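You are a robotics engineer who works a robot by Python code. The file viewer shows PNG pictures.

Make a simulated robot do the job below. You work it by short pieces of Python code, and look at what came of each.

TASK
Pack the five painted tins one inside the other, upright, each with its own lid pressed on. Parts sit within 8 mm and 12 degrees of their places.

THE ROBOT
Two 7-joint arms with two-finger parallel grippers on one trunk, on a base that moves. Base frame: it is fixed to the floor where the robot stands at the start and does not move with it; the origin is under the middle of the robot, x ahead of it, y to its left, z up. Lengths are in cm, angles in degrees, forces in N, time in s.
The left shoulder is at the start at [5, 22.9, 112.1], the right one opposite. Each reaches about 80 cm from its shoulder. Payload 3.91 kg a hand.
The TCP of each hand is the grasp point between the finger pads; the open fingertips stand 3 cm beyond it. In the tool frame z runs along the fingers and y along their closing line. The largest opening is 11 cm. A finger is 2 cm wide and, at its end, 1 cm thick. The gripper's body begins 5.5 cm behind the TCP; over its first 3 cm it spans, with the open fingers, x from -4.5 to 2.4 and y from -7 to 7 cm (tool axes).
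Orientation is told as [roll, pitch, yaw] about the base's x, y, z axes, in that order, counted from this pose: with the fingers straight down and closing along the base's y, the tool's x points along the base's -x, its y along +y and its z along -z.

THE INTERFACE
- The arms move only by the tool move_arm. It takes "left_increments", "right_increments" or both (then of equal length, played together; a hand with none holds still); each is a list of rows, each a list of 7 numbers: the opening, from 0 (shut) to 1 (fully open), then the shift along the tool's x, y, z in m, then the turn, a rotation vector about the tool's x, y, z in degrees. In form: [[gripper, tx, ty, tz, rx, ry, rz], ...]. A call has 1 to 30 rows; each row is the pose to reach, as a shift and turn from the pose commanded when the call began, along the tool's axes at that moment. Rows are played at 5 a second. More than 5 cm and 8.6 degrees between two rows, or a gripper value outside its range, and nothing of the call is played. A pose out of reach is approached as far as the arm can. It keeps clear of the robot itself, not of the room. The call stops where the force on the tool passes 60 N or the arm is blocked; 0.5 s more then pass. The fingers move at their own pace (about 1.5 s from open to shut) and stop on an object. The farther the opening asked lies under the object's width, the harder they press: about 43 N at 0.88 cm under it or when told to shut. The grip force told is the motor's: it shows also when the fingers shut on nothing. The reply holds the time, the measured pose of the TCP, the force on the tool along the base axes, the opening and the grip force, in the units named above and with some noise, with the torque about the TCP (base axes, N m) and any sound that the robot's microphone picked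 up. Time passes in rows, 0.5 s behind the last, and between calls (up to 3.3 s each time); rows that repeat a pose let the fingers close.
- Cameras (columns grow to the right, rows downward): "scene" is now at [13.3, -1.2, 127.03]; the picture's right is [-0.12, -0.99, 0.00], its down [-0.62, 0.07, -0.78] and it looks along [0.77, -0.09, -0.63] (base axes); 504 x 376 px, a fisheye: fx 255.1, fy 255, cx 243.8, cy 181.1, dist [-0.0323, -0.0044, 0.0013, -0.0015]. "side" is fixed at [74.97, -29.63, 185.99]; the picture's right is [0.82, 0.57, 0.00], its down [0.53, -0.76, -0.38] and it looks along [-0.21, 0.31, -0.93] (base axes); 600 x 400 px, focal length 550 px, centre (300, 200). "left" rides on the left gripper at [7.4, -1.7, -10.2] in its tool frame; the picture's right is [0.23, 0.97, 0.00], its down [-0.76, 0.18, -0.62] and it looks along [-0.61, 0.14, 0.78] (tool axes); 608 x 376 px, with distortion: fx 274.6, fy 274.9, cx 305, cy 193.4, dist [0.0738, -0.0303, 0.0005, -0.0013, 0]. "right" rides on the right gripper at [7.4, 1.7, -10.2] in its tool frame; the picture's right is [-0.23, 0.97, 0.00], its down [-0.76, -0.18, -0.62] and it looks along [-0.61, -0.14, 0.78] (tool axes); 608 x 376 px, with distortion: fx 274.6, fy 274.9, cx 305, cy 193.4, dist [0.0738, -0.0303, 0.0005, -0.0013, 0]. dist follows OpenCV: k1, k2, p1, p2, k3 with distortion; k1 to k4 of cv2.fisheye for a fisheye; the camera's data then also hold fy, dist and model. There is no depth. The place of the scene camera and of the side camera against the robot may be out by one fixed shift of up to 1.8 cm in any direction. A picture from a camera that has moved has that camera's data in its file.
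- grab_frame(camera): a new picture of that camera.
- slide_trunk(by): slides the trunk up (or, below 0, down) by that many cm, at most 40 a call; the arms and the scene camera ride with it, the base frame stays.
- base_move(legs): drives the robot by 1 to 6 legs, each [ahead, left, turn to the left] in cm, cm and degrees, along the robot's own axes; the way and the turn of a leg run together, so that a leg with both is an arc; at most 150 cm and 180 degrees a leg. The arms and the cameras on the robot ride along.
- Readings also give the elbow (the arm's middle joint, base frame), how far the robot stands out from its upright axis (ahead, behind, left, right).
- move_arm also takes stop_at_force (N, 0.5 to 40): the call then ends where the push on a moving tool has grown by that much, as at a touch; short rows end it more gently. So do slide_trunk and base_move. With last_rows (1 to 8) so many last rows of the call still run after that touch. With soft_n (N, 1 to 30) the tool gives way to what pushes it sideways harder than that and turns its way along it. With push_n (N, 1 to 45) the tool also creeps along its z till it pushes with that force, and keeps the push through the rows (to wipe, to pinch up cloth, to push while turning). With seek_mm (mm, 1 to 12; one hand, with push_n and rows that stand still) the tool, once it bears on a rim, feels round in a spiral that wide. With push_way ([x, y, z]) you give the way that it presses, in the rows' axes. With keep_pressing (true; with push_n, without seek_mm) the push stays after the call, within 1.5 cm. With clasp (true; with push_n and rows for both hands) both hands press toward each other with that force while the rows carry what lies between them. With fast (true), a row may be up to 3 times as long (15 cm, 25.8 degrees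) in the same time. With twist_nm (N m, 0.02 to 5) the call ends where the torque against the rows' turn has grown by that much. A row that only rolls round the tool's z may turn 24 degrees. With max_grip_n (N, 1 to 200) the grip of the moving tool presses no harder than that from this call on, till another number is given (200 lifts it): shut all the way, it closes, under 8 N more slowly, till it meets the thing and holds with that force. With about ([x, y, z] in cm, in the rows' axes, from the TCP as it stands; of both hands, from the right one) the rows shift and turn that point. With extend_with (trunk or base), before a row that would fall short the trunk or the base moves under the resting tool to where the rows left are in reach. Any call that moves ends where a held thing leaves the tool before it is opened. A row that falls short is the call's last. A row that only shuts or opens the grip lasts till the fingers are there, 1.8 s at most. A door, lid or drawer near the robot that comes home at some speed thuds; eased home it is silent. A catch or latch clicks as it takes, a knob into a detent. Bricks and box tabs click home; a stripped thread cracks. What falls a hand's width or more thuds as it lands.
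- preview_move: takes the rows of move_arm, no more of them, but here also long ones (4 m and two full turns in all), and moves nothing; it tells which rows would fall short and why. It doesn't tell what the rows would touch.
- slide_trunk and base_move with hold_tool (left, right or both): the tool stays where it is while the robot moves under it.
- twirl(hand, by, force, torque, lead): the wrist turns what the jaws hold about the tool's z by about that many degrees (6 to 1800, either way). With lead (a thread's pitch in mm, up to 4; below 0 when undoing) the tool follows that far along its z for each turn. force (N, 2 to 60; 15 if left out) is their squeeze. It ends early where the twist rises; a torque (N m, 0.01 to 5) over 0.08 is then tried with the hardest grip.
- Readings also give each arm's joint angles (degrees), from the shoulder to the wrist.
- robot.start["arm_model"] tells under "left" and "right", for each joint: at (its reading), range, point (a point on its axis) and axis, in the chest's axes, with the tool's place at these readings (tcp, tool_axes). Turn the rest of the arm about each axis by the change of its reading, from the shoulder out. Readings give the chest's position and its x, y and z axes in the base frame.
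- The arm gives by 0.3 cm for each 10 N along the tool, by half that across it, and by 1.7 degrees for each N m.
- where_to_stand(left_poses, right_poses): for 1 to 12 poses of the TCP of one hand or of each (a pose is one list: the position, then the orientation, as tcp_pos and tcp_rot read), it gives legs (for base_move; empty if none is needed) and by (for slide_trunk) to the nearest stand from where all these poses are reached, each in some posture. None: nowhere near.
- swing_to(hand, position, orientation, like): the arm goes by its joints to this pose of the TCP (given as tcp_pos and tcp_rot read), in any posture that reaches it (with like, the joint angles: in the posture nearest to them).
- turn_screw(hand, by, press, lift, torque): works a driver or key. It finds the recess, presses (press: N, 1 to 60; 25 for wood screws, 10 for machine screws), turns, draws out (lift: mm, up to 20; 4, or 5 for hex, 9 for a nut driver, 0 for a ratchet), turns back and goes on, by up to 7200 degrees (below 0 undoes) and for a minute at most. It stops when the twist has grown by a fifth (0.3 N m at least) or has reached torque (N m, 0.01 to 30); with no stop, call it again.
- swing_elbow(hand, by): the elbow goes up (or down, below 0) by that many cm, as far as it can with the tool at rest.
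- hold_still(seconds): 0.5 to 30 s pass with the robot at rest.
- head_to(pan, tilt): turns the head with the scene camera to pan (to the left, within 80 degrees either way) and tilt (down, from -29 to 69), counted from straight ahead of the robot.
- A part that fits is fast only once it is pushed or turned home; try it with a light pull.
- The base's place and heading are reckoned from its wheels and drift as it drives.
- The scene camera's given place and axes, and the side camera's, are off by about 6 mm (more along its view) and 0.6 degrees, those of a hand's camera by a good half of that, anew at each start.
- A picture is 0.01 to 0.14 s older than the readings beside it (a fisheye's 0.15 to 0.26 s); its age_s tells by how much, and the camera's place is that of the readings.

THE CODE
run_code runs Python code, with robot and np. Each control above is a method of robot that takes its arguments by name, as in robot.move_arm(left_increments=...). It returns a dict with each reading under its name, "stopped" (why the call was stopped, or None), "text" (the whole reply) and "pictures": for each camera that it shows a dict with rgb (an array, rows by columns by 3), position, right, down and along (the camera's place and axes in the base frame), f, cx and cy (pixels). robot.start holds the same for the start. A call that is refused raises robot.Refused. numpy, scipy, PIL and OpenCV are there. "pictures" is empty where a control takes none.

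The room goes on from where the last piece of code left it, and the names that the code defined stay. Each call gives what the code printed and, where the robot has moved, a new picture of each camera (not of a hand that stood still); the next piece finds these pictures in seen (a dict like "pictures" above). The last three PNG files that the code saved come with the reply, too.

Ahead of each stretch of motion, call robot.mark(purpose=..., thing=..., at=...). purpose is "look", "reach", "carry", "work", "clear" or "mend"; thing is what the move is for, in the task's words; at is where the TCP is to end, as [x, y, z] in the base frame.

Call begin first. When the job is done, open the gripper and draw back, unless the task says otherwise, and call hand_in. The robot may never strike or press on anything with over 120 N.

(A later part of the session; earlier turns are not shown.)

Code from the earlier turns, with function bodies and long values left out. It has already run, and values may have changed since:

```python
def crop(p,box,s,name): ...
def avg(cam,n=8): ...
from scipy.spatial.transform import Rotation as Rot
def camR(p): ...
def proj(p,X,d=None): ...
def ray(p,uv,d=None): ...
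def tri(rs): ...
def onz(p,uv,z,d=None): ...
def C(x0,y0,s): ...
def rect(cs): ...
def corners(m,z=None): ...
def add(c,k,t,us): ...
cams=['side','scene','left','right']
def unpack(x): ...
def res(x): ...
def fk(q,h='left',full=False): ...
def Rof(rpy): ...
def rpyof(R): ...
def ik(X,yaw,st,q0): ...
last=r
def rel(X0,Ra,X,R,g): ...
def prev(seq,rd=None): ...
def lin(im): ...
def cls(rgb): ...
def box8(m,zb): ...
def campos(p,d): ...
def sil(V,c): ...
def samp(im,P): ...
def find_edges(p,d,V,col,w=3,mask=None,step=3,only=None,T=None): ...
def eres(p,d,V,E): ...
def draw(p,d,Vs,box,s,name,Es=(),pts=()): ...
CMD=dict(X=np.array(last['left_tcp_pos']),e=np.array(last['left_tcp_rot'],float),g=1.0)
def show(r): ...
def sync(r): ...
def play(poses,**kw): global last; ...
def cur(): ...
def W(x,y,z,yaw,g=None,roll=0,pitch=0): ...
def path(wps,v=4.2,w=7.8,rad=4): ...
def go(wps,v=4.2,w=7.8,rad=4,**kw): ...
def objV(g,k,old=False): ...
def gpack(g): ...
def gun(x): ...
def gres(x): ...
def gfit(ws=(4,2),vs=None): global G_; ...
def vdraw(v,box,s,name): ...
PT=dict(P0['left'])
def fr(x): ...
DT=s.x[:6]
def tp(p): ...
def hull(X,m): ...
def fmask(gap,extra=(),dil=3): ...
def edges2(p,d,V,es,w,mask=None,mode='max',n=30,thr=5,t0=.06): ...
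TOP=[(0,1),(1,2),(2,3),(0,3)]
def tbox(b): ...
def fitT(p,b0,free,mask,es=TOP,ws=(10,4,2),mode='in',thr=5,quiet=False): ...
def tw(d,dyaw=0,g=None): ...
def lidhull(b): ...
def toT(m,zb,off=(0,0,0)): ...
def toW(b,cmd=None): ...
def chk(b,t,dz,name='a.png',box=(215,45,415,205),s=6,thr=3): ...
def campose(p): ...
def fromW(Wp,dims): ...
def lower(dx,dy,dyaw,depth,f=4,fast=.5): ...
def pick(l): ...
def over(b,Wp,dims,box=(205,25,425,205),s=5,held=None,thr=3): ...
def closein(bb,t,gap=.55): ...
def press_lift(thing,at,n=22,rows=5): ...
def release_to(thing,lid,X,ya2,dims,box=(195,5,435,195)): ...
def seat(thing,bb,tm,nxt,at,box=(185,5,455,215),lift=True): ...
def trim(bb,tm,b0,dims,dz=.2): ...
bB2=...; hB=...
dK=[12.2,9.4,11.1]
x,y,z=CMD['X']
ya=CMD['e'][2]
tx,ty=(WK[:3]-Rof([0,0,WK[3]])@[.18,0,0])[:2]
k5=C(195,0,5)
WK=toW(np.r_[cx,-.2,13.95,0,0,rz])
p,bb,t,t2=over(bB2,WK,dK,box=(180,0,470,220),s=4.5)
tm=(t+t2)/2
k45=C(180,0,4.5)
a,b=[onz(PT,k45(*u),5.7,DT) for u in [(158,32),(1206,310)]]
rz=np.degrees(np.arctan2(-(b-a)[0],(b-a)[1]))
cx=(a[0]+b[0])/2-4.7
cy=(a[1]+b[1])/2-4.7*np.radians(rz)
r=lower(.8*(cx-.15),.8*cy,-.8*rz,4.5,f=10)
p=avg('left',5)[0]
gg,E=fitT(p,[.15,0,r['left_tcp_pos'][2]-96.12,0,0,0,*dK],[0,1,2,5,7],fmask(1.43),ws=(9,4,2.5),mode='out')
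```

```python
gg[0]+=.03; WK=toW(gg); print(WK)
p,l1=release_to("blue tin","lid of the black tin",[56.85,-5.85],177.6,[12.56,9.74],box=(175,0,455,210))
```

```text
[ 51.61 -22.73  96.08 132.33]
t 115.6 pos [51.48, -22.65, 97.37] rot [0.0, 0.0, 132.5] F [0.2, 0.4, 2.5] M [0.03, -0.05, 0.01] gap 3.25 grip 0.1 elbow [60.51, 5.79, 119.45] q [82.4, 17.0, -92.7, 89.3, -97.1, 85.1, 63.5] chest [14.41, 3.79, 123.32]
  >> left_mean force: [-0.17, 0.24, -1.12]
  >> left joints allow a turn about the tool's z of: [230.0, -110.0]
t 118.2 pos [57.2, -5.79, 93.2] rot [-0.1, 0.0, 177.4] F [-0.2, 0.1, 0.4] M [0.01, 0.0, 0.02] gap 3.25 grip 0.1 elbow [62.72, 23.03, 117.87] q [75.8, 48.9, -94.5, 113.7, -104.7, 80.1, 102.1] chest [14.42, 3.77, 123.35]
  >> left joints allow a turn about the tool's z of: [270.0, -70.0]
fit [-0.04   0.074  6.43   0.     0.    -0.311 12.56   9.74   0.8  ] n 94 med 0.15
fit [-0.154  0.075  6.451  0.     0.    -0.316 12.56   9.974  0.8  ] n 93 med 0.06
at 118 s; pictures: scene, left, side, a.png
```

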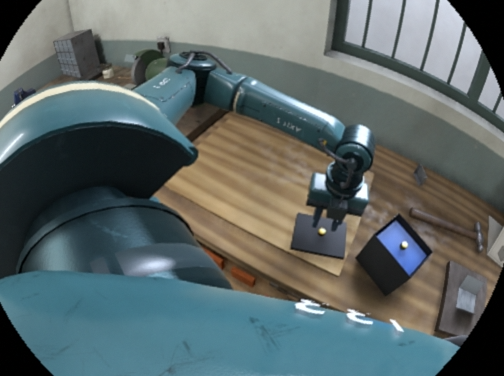

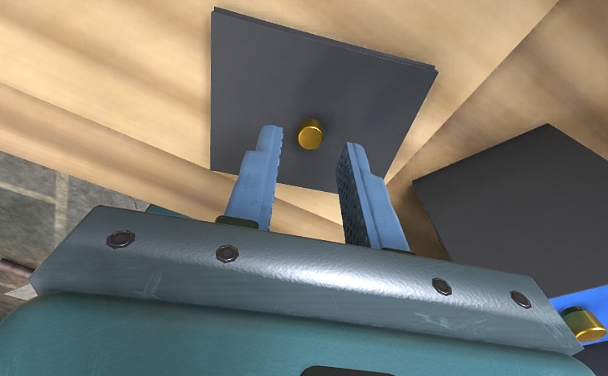

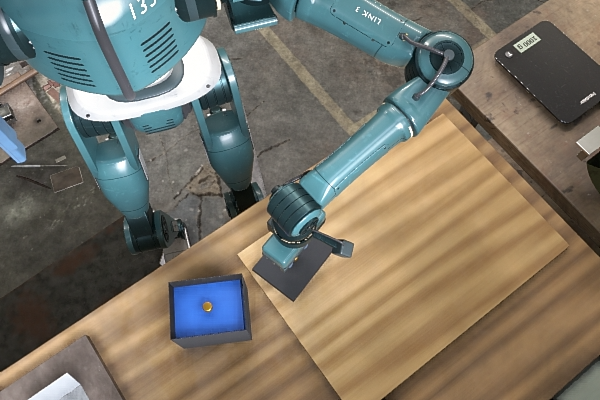

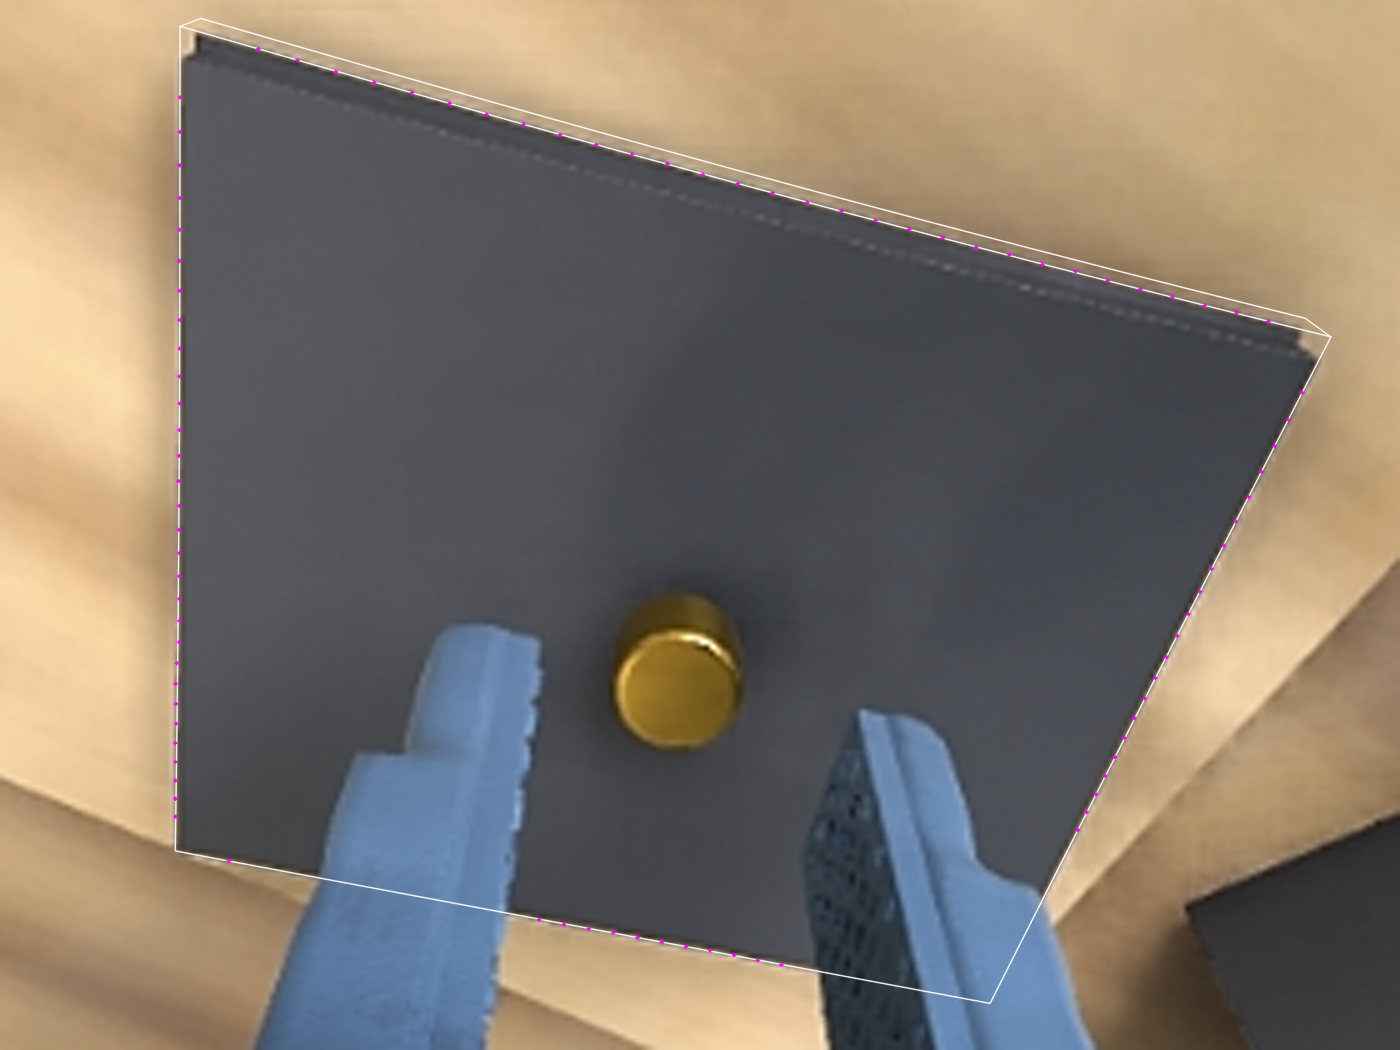

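```python
def tbox(b):
    lid=abs(b[8]-.8)<1e-6; f=.115 if lid else 0; h=1.0 if lid else b[8]
    V=np.array([[i*(b[7]/2+k*f),j*(b[6]/2+k*f),k*h] for k in(0,1) for i,j in[(1,1),(1,-1),(-1,-1),(-1,1)]])
    return V@Rot.from_rotvec(np.radians(b[3:6])).as_matrix().T+b[:3]
TOP[0]=(4,5)
l0=l1.copy(); l0[0]=-.28; l0[7]=9.73
l1,E=fitT(p,l0,[0,1,2,5,7],fmask(3.3),ws=(3,2),thr=4)
assert abs(l1[7]-9.73)<.08
bK=pick(l1)
robot.mark(purpose="carry",thing="lid of the black tin",at=[51.6,-22.7,99.4])
x,y,z=CMD['X']; ya=CMD['e'][2]
tx,ty=(WK[:3]-Rof([0,0,WK[3]])@[bK[0],bK[1],0])[:2]
go([W(x,y,99,ya),W(x,y,104.4,ya-3),W(tx,ty,104.4,WK[3]+bK[5]),W(tx,ty,101.4,WK[3]+bK[5])],v=3.2,rad=3)
p,bb,t,t2=over(bK,WK,dK,box=(170,0,480,230),s=4); tm=(t+t2)/2; d=tm-bb; print(d[:6])
```

```text
fit [-0.286  0.075  6.451  0.     0.    -0.308 12.56   9.711  0.8  ] n 93 med 0.05
t 120.1 pos [56.65, -5.86, 89.92] rot [0.0, 0.0, 178.0] F [-0.9, -0.8, 0.6] M [-0.02, -0.04, 0.02] gap 3.25 grip 0.1 elbow [62.5, 22.4, 116.44] q [72.2, 47.7, -96.1, 112.0, -108.6, 77.0, 103.1] chest [14.42, 3.77, 123.35]
  >> left joints allow a turn about the tool's z of: [280.0, -70.0]
t 120.9 pos [56.66, -5.86, 89.92] rot [0.0, 0.0, 178.0] F [-0.1, -0.1, 0.5] M [0.03, 0.05, -0.05] gap 1.45 grip 42.9 elbow [62.5, 22.4, 116.44] q [72.2, 47.7, -96.0, 112.0, -108.6, 77.0, 103.1] chest [14.42, 3.78, 123.35]
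  >> left_mean force: [0.01, -0.13, 0.33]
  >> left joints allow a turn about the tool's z of: [280.0, -70.0]
fit [-0.058  0.003  3.255  0.     0.     0.237 12.56   9.711  0.8  ] n 89 med 0.11
fit [-0.062 -0.039  3.284 -0.938  0.019  0.14  12.56   9.711  0.8  ] n 89 med 0.07
t 123.9 pos [51.54, -22.89, 101.43] rot [0.0, 0.1, 132.6] F [0.4, -0.8, -1.4] M [0.02, -0.03, 0.02] gap 1.45 grip 43.1 elbow [60.39, 5.85, 120.42] q [85.1, 17.1, -89.1, 90.4, -94.8, 89.3, 64.1] chest [14.37, 3.85, 123.53]
  >> left joints allow a turn about the tool's z of: [230.0, -110.0]
fit [-0.062  0.009  3.255  0.     0.     0.042 12.56   9.711  0.8  ] n 91 med 0.09
expect [-0.08 -0.16  5.35  0.    0.    0.27 12.2   9.4  11.1 ]
fit [-0.001 -0.205  5.349  0.     0.     0.374 12.2    9.4   11.1  ] n 47 med 0.17
fit [ 0.005 -0.223  5.311  0.     0.     0.387 12.2    9.4   11.1  ] n 46 med 0.18
[ 0.06 -0.22  2.08  0.    0.    0.34]
at 124 s; pictures: scene, left, side, a.png, b.png
```

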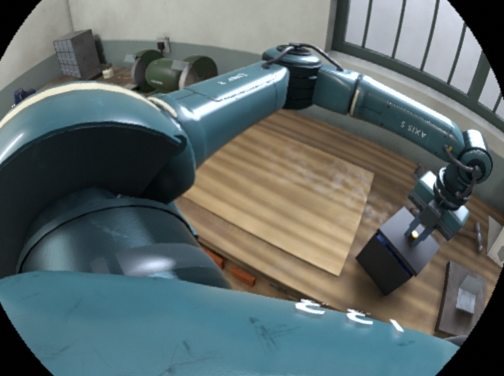

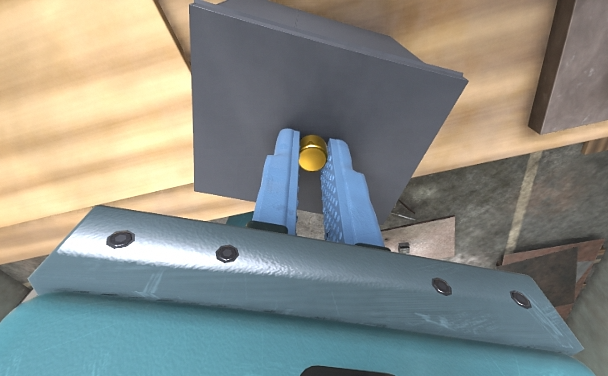

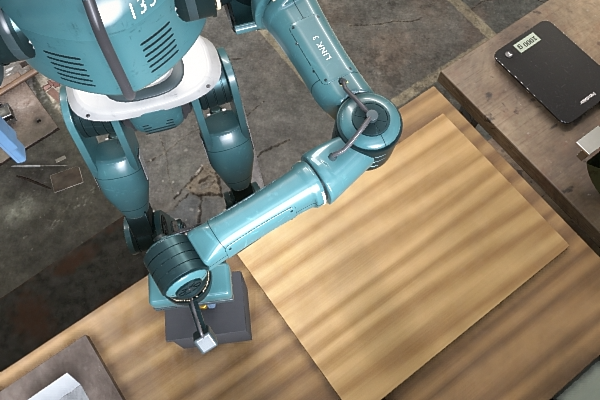

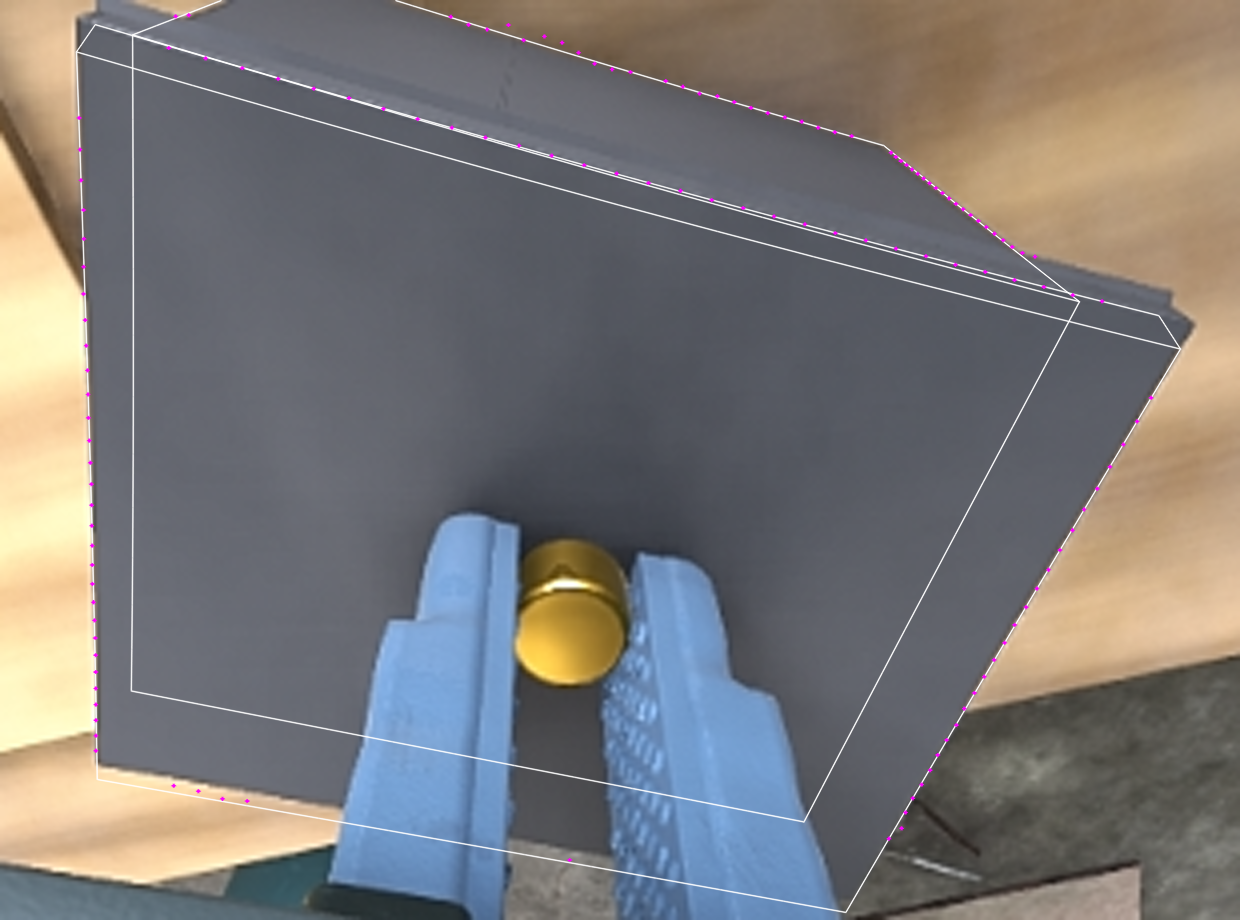

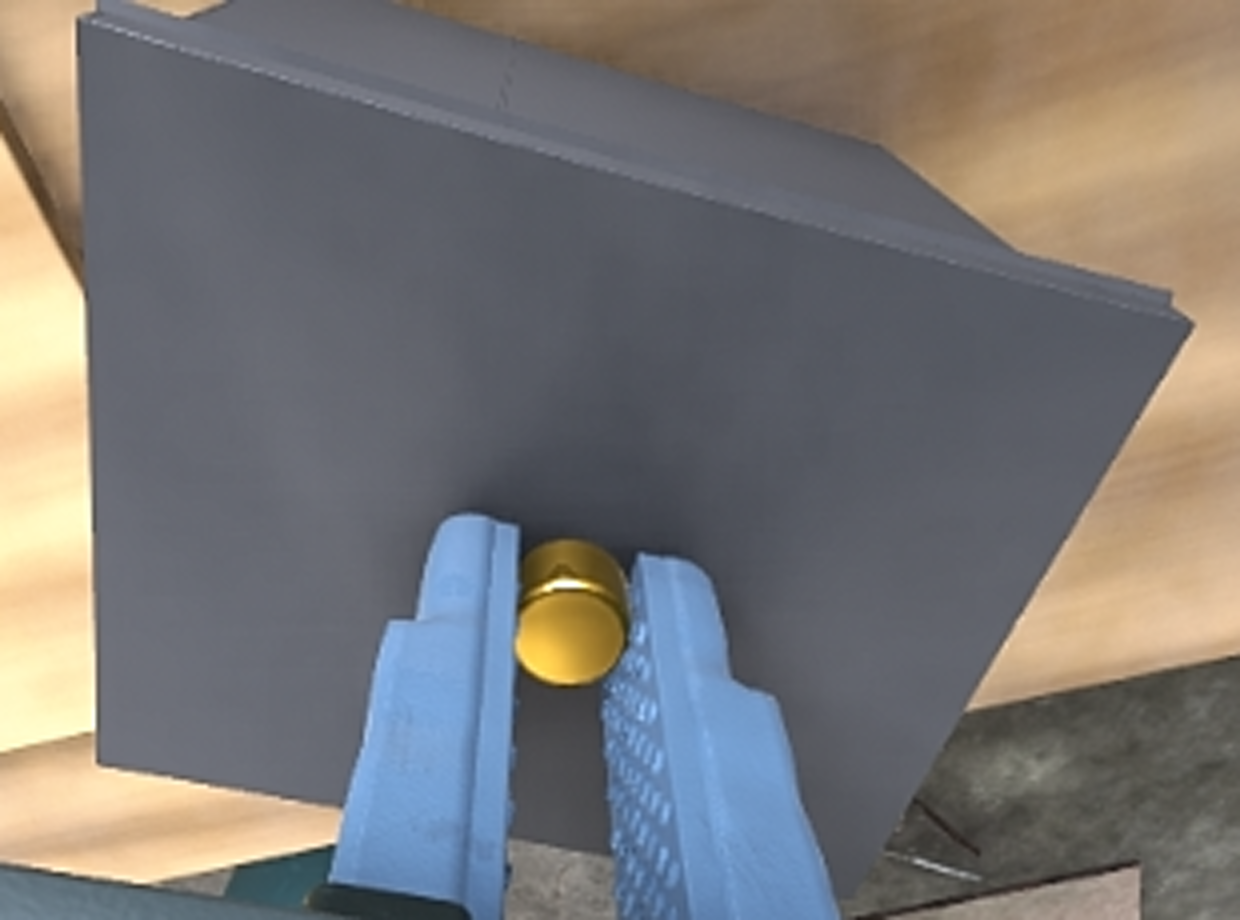

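```python
TOP[0]=(0,1)
b0=bK.copy(); b0[0]=.27; b0[2]=3.18
bK,E=fitT(p,b0,[0,1,2,5],fmask(1.43),ws=(3,2),thr=3); fitT(p,bK,[0,1,2,3,4,5],fmask(1.43),ws=(2,),thr=3)
k4=C(170,0,4); print([onz(PT,k4(*u),bK[2],DT) for u in [(77,18),(1196,323),(97,764)]])
p,bb,t,t2=over(bK,WK,dK,box=(170,0,480,230),s=4); tm=(t+t2)/2; d=tm-bb; print(d[:6])
```

```text
fit [ 0.216  0.009  3.254  0.     0.     0.054 12.56   9.711  0.8  ] n 95 med 0.09
fit [ 0.214  0.002  3.257 -0.152 -0.028  0.03  12.56   9.711  0.8  ] n 95 med 0.09
[array([ 5.09, -6.25,  3.25]), array([5.08, 6.3 , 3.25]), array([-4.6 , -6.27,  3.25])]
fit [ 0.216  0.008  3.254  0.     0.     0.055 12.56   9.711  0.8  ] n 95 med 0.09
expect [-0.08 -0.16  5.35  0.    0.    0.27 12.2   9.4  11.1 ]
fit [-0.    -0.241  5.349  0.     0.     0.336 12.2    9.4   11.1  ] n 37 med 0.15
fit [ 0.001 -0.245  5.336  0.     0.     0.336 12.2    9.4   11.1  ] n 37 med 0.15
[-0.22 -0.25  2.09  0.    0.    0.28]
at 124 s; pictures: a.png, b.png
```

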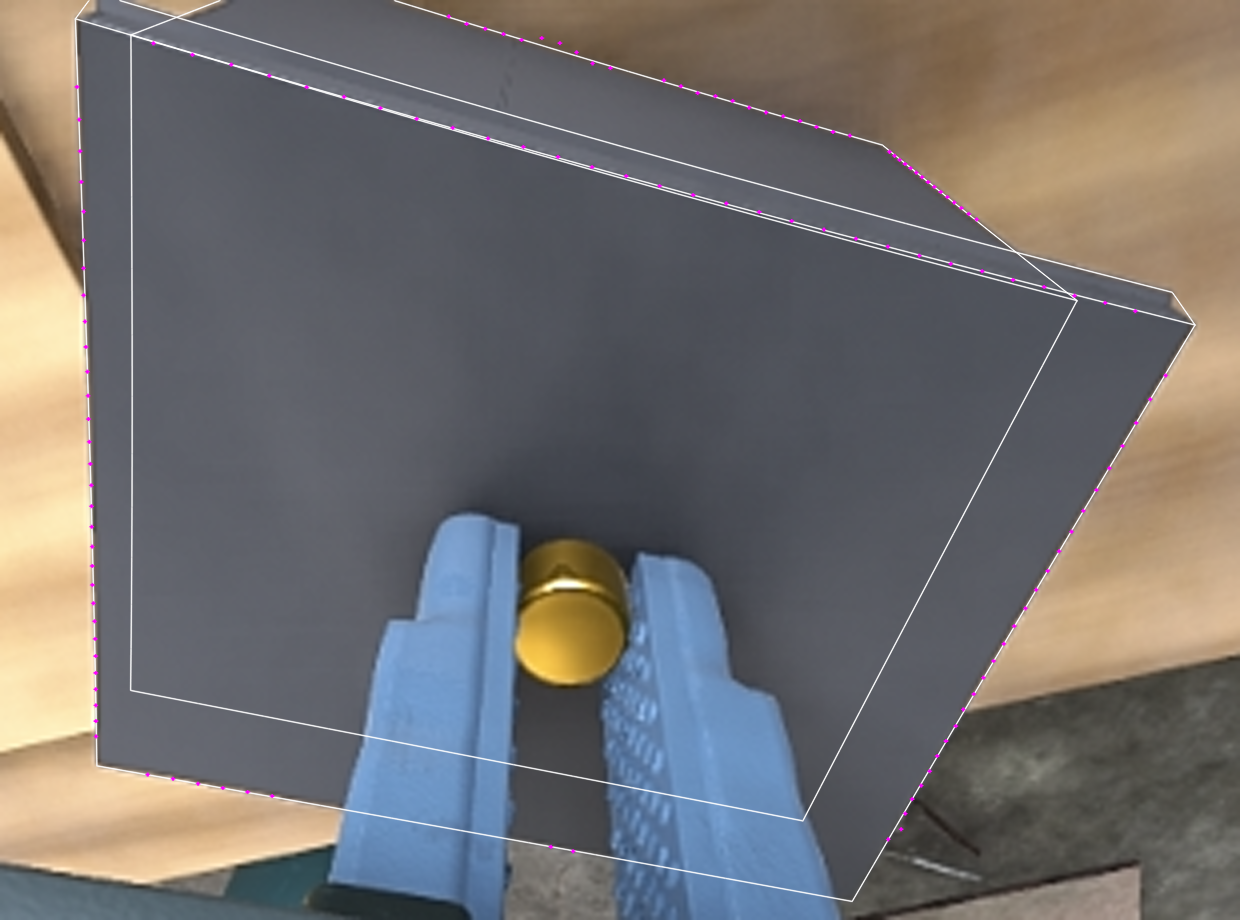

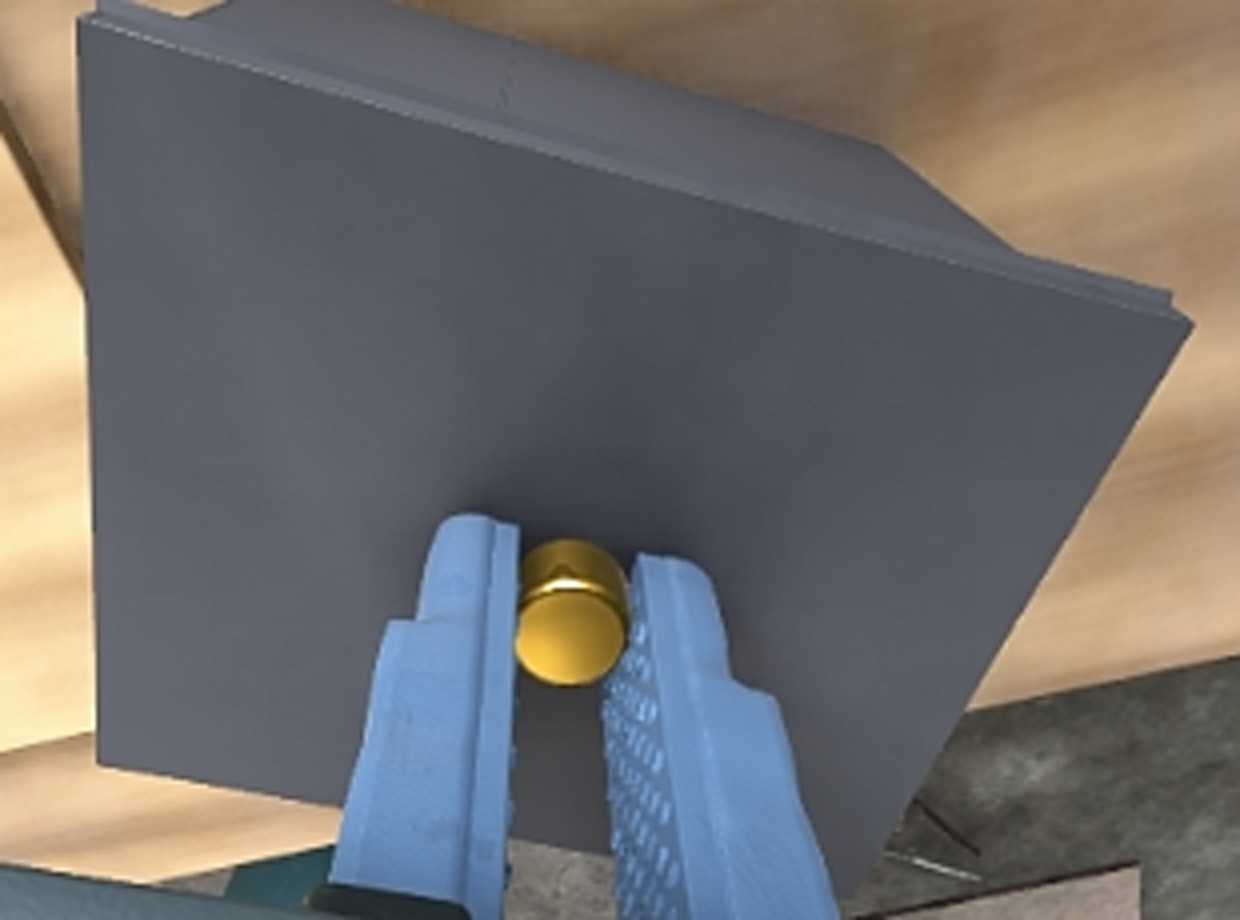

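```python
tm2=bb+(tm-bb)*np.r_[.8,.8,1,1,1,.7,1,1,1]; Wn=toW(tm)
d=tm2-bb
play([tw([d[0]*k,d[1]*k,.55*k],-d[5]*k) for k in (.5,1)])
p,bb,t,t2=over(bK,Wn,dK,box=(170,0,480,230),s=4); tm=(t+t2)/2; print('left over',(tm-bb)[:6])
if np.hypot(*(tm-bb)[:2])<.2 and abs((tm-bb)[5])<.7:
    p,b6,t6=seat("lid of the black tin",bb,tm,None,None,box=(170,0,480,230),lift=False)
```

```text
t 124.6 pos [51.73, -22.65, 100.86] rot [0.1, 0.1, 132.3] F [-0.1, 0.1, -0.8] M [-0.01, 0.0, 0.02] gap 1.45 grip 43.6 elbow [60.67, 6.02, 120.5] q [84.6, 17.5, -89.5, 90.8, -95.3, 88.8, 63.7] chest [14.37, 3.86, 123.52]
  >> left joints allow a turn about the tool's z of: [230.0, -110.0]
fit [ 0.216  0.008  3.254  0.     0.     0.061 12.56   9.711  0.8  ] n 96 med 0.08
expect [ 0.05  0.05  4.77  0.    0.    0.04 12.2   9.4  11.1 ]
fit [ 0.121 -0.012  4.773  0.     0.    -0.06  12.2    9.4   11.1  ] n 42 med 0.16
fit [ 0.126 -0.028  4.719  0.     0.    -0.059 12.2    9.4   11.1  ] n 42 med 0.16
left over [-0.09 -0.03  1.49  0.    0.   -0.12]
t 126.9 pos [51.42, -22.47, 99.39] rot [0.1, 0.4, 132.4] F [0.8, -2.3, 0.3] M [-0.03, -0.03, 0.01] gap 1.45 grip 43.0 elbow [60.88, 6.18, 119.88] q [83.3, 17.7, -90.3, 91.1, -96.6, 87.5, 64.1] chest [14.37, 3.84, 123.52]
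  >> left joints allow a turn about the tool's z of: [230.0, -110.0]
  >> stopped in row 9 (left hand): the force on the tool changed by as much as was asked; the commanded pose now lies on the row's line, as far along as the tool got
went 1.4699999999999989 of 1.3917159494568416
fit [ 0.217  0.009  3.253  0.074 -0.308 -0.102 12.56   9.711  0.8  ] n 92 med 0.08
fit [ 0.29  -0.042  3.276  0.     0.    -0.109 12.2    9.4   11.1  ] n 42 med 0.19
at 127 s; pictures: scene, left, side, b.png, a.png
```

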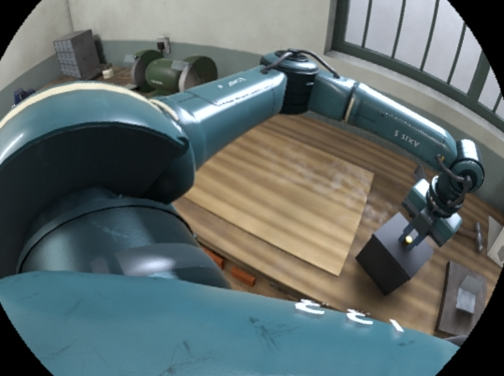

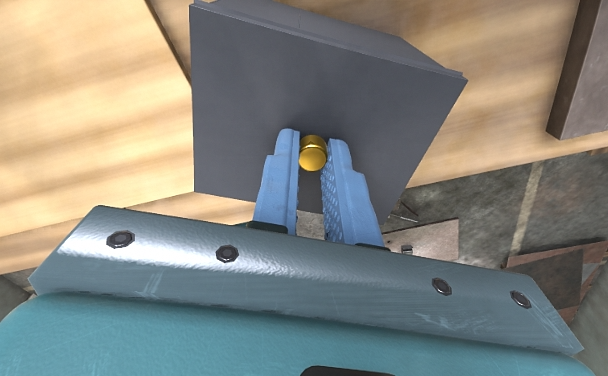

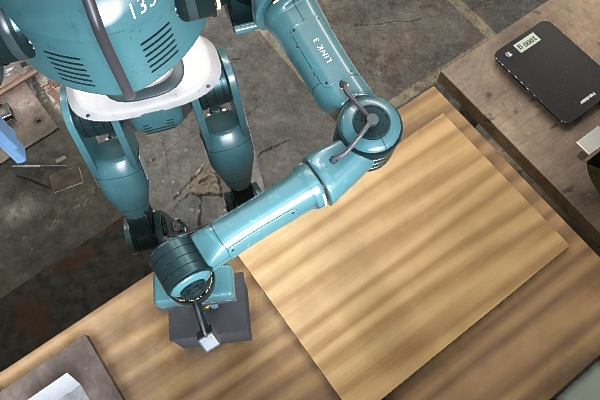

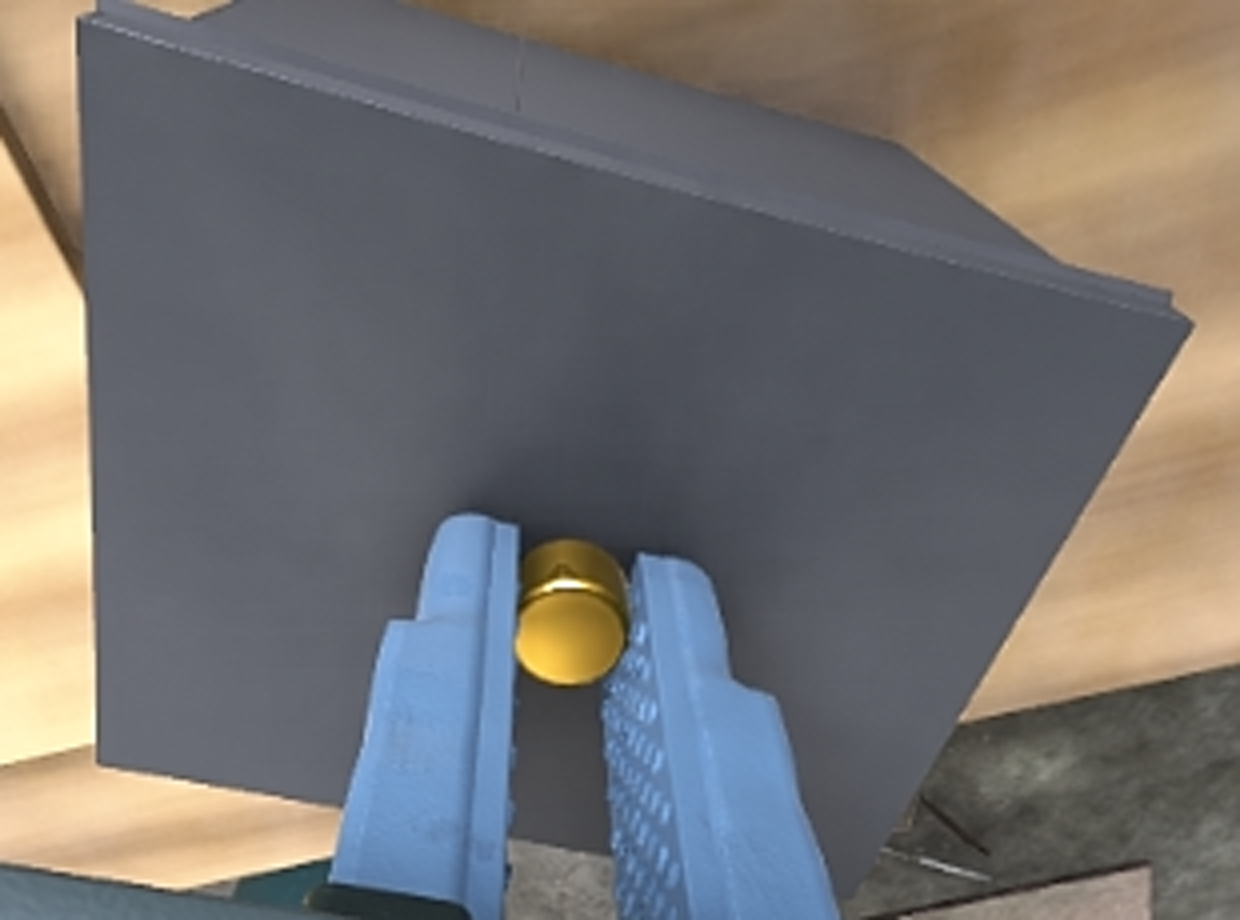

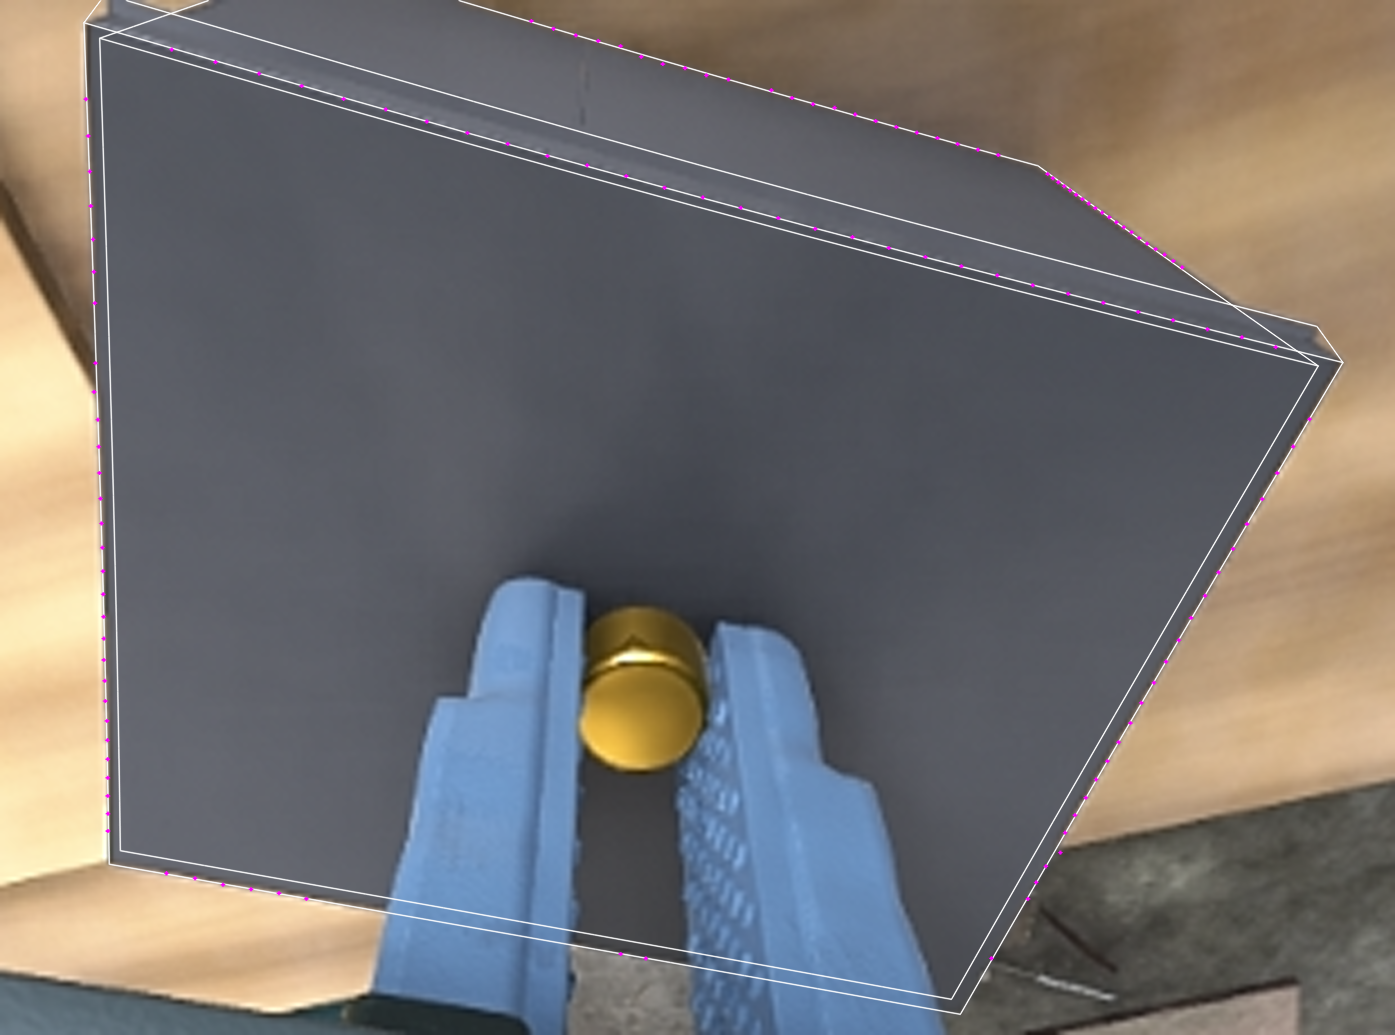

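```python
keep=dict(CMD); r=play([cur()]*5,push_n=22)
if 'snap' in r['text']:
    CMD.update(keep)
    r=play([tw([0,0,-d]) for d in [.6,1.1,1.45,1.7]])
    t=t6.copy(); t[2]=b6[2]+.12
    p,b7,t7=chk(b6,t,0,box=(170,0,480,230),s=4)
```

```text
t 128.0 pos [51.38, -22.61, 99.28] rot [0.1, 0.9, 132.4] F [3.5, -0.4, 19.4] M [0.0, -0.1, 0.02] gap 1.45 grip 43.0 elbow [60.51, 6.12, 119.92] q [83.1, 17.7, -90.4, 91.1, -97.3, 87.2, 64.2] chest [14.37, 3.98, 123.27]
  >> left_mean force: [2.69, -0.59, 14.3]
  >> left joints allow a turn about the tool's z of: [230.0, -110.0]
  >> heard: snap
t 129.3 pos [51.27, -22.32, 99.32] rot [0.2, -0.1, 132.3] F [-0.1, -0.2, -14.5] M [0.06, 0.02, 0.01] gap 1.45 grip 43.3 elbow [60.79, 6.05, 119.68] q [83.2, 17.9, -90.3, 91.7, -96.4, 87.8, 64.5] chest [14.38, 3.76, 123.34]
  >> left joints allow a turn about the tool's z of: [230.0, -110.0]
fit [ 0.22   0.007  3.254  0.037  0.002 -0.1   12.56   9.711  0.8  ] n 93 med 0.08
fit [ 0.28  -0.048  3.373  0.     0.    -0.137 12.2    9.4   11.1  ] n 42 med 0.06
at 129 s; pictures: scene, side, a.png
```

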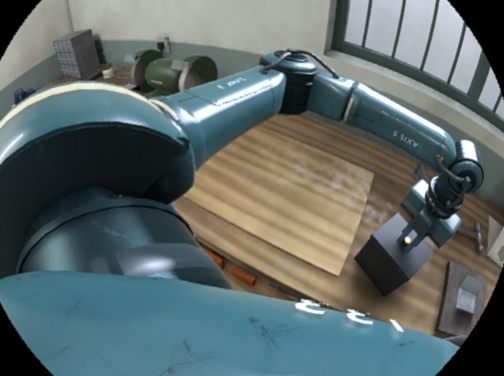

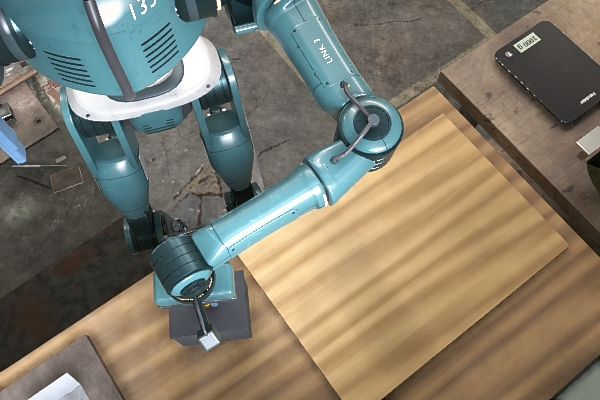

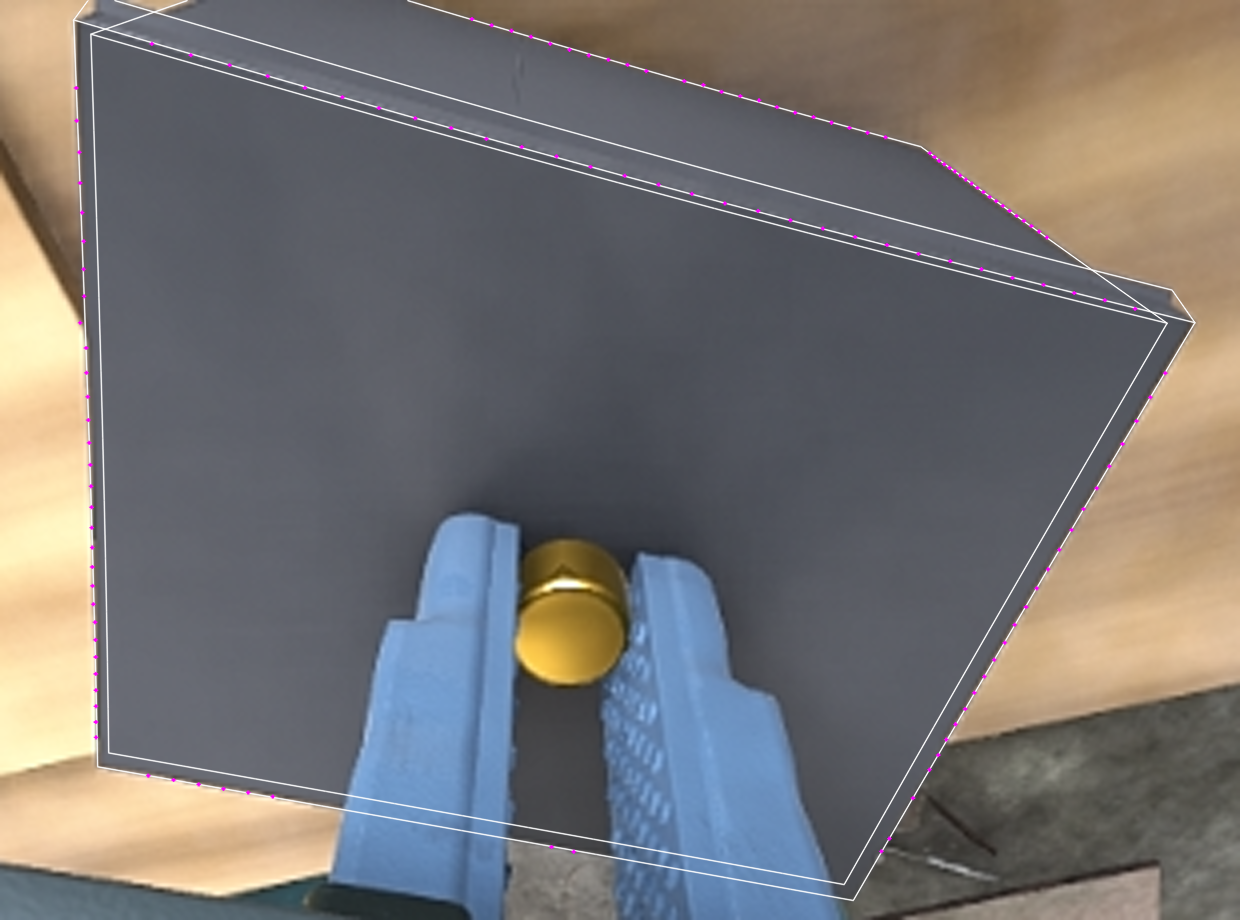

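```python
sync(last)
r=play([tw([0,0,d]) for d in [.25,.5]])
if r['left_wrist_force'][2]>-9:
    sync(r); x,y,z=CMD['X']; ya=CMD['e'][2]
    robot.mark(purpose="clear",thing="lid of the black tin",at=[53,-10,115])
    q=cur(); q[6]=.35; play([q])
    go([W(x,y,z+8,ya,.6),W(53,-10,115,ya,1.0)],rad=4)
F={c:avg(c,5)[0] for c in cams}
crop(F['side'],(140,240,290,380),7,'a.png'); crop(F['scene'],(335,195,455,310),8,'b.png'); crop(F['right'],(350,20,520,160),6,'c.png')
```

```text
t 129.9 pos [51.41, -22.25, 99.3] rot [0.2, 0.0, 132.3] F [-0.5, 2.0, -5.6] M [0.04, 0.02, 0.06] gap 1.45 grip 42.7 elbow [60.79, 6.05, 119.68] q [83.1, 17.8, -90.3, 91.5, -96.6, 87.6, 64.3] chest [14.45, 3.93, 123.44]
  >> left joints allow a turn about the tool's z of: [230.0, -110.0]
t 131.8 pos [51.42, -22.27, 99.31] rot [0.2, 0.0, 132.3] F [-0.4, -0.5, 0.4] M [0.04, -0.01, 0.03] gap 3.86 grip 0.0 elbow [60.79, 6.05, 119.68] q [83.1, 17.8, -90.3, 91.4, -96.6, 87.6, 64.2] chest [14.43, 3.93, 123.43]
  >> left_mean force: [-0.33, 0.26, -0.81]
  >> left joints allow a turn about the tool's z of: [230.0, -110.0]
t 133.6 pos [52.82, -10.34, 115.18] rot [-0.3, 0.1, 132.3] F [-0.4, 1.1, 0.1] M [0.03, -0.01, -0.02] gap 10.81 grip 0.1 elbow [63.15, 17.16, 128.31] q [100.2, 38.6, -81.3, 113.1, -76.7, 100.8, 66.8] chest [14.44, 3.94, 123.43]
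  >> left joints allow a turn about the tool's z of: [240.0, -110.0]
at 134 s; pictures: scene, left, side, a.png, b.png, c.png
```

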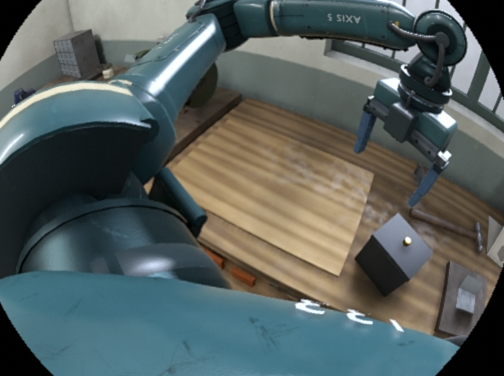

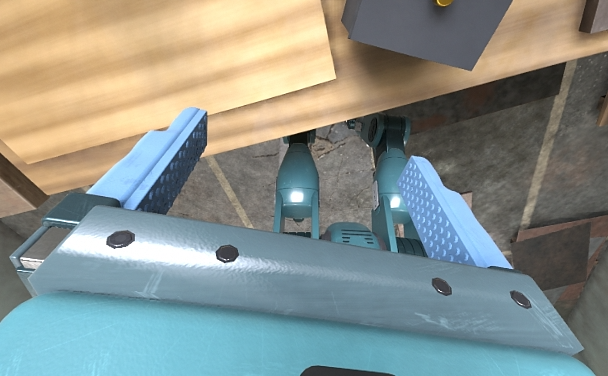

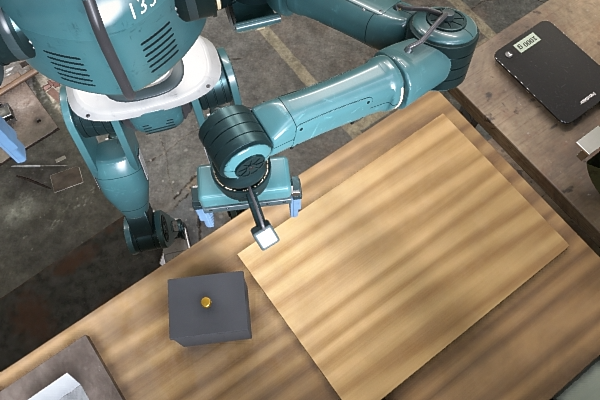

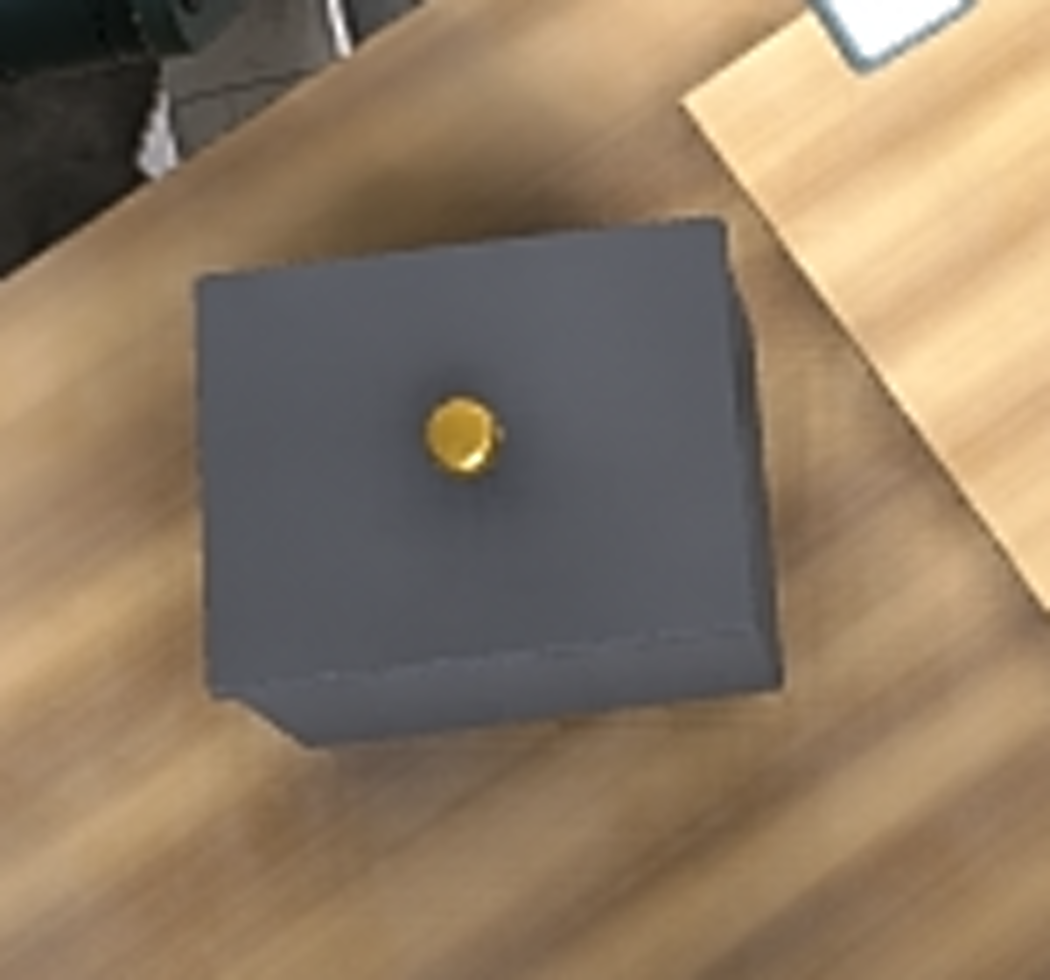

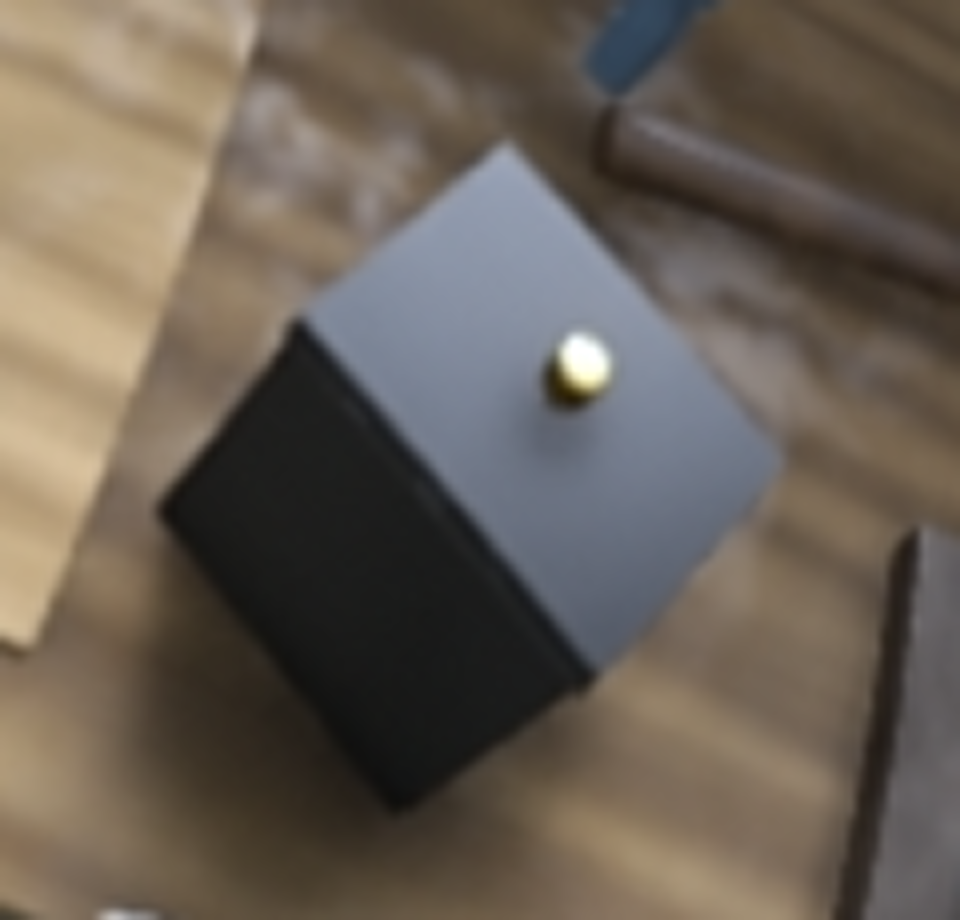

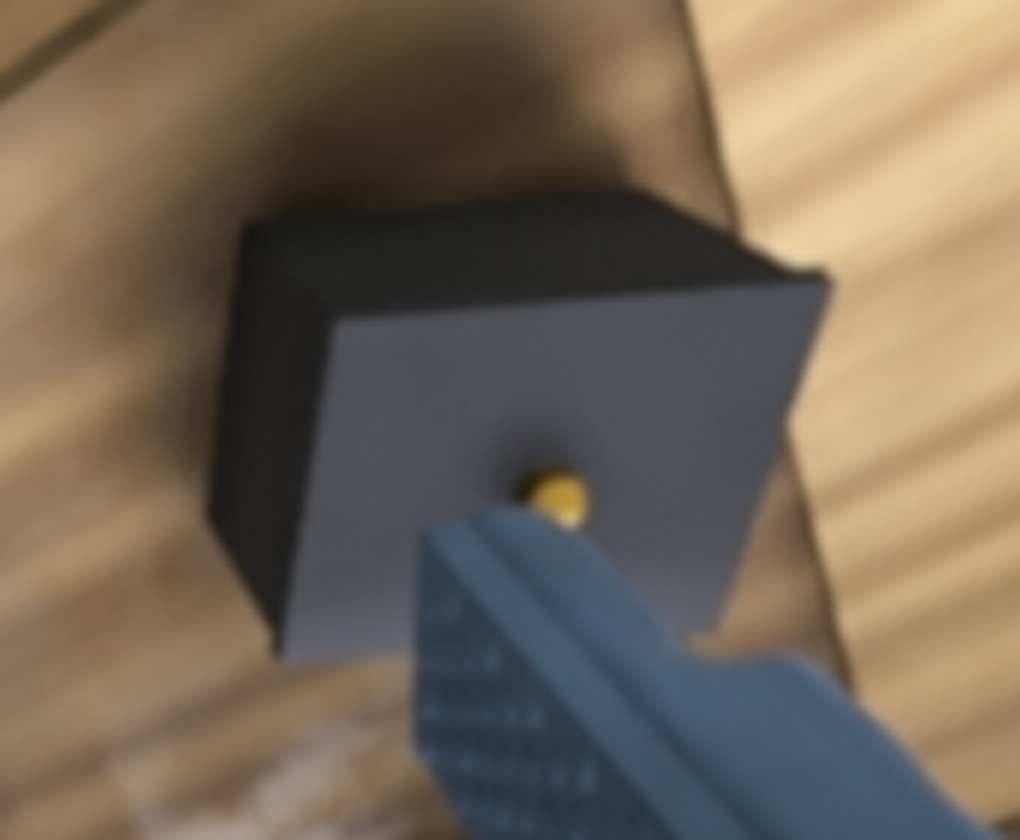

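Request:
hand_in()

```text
Handed in.
```

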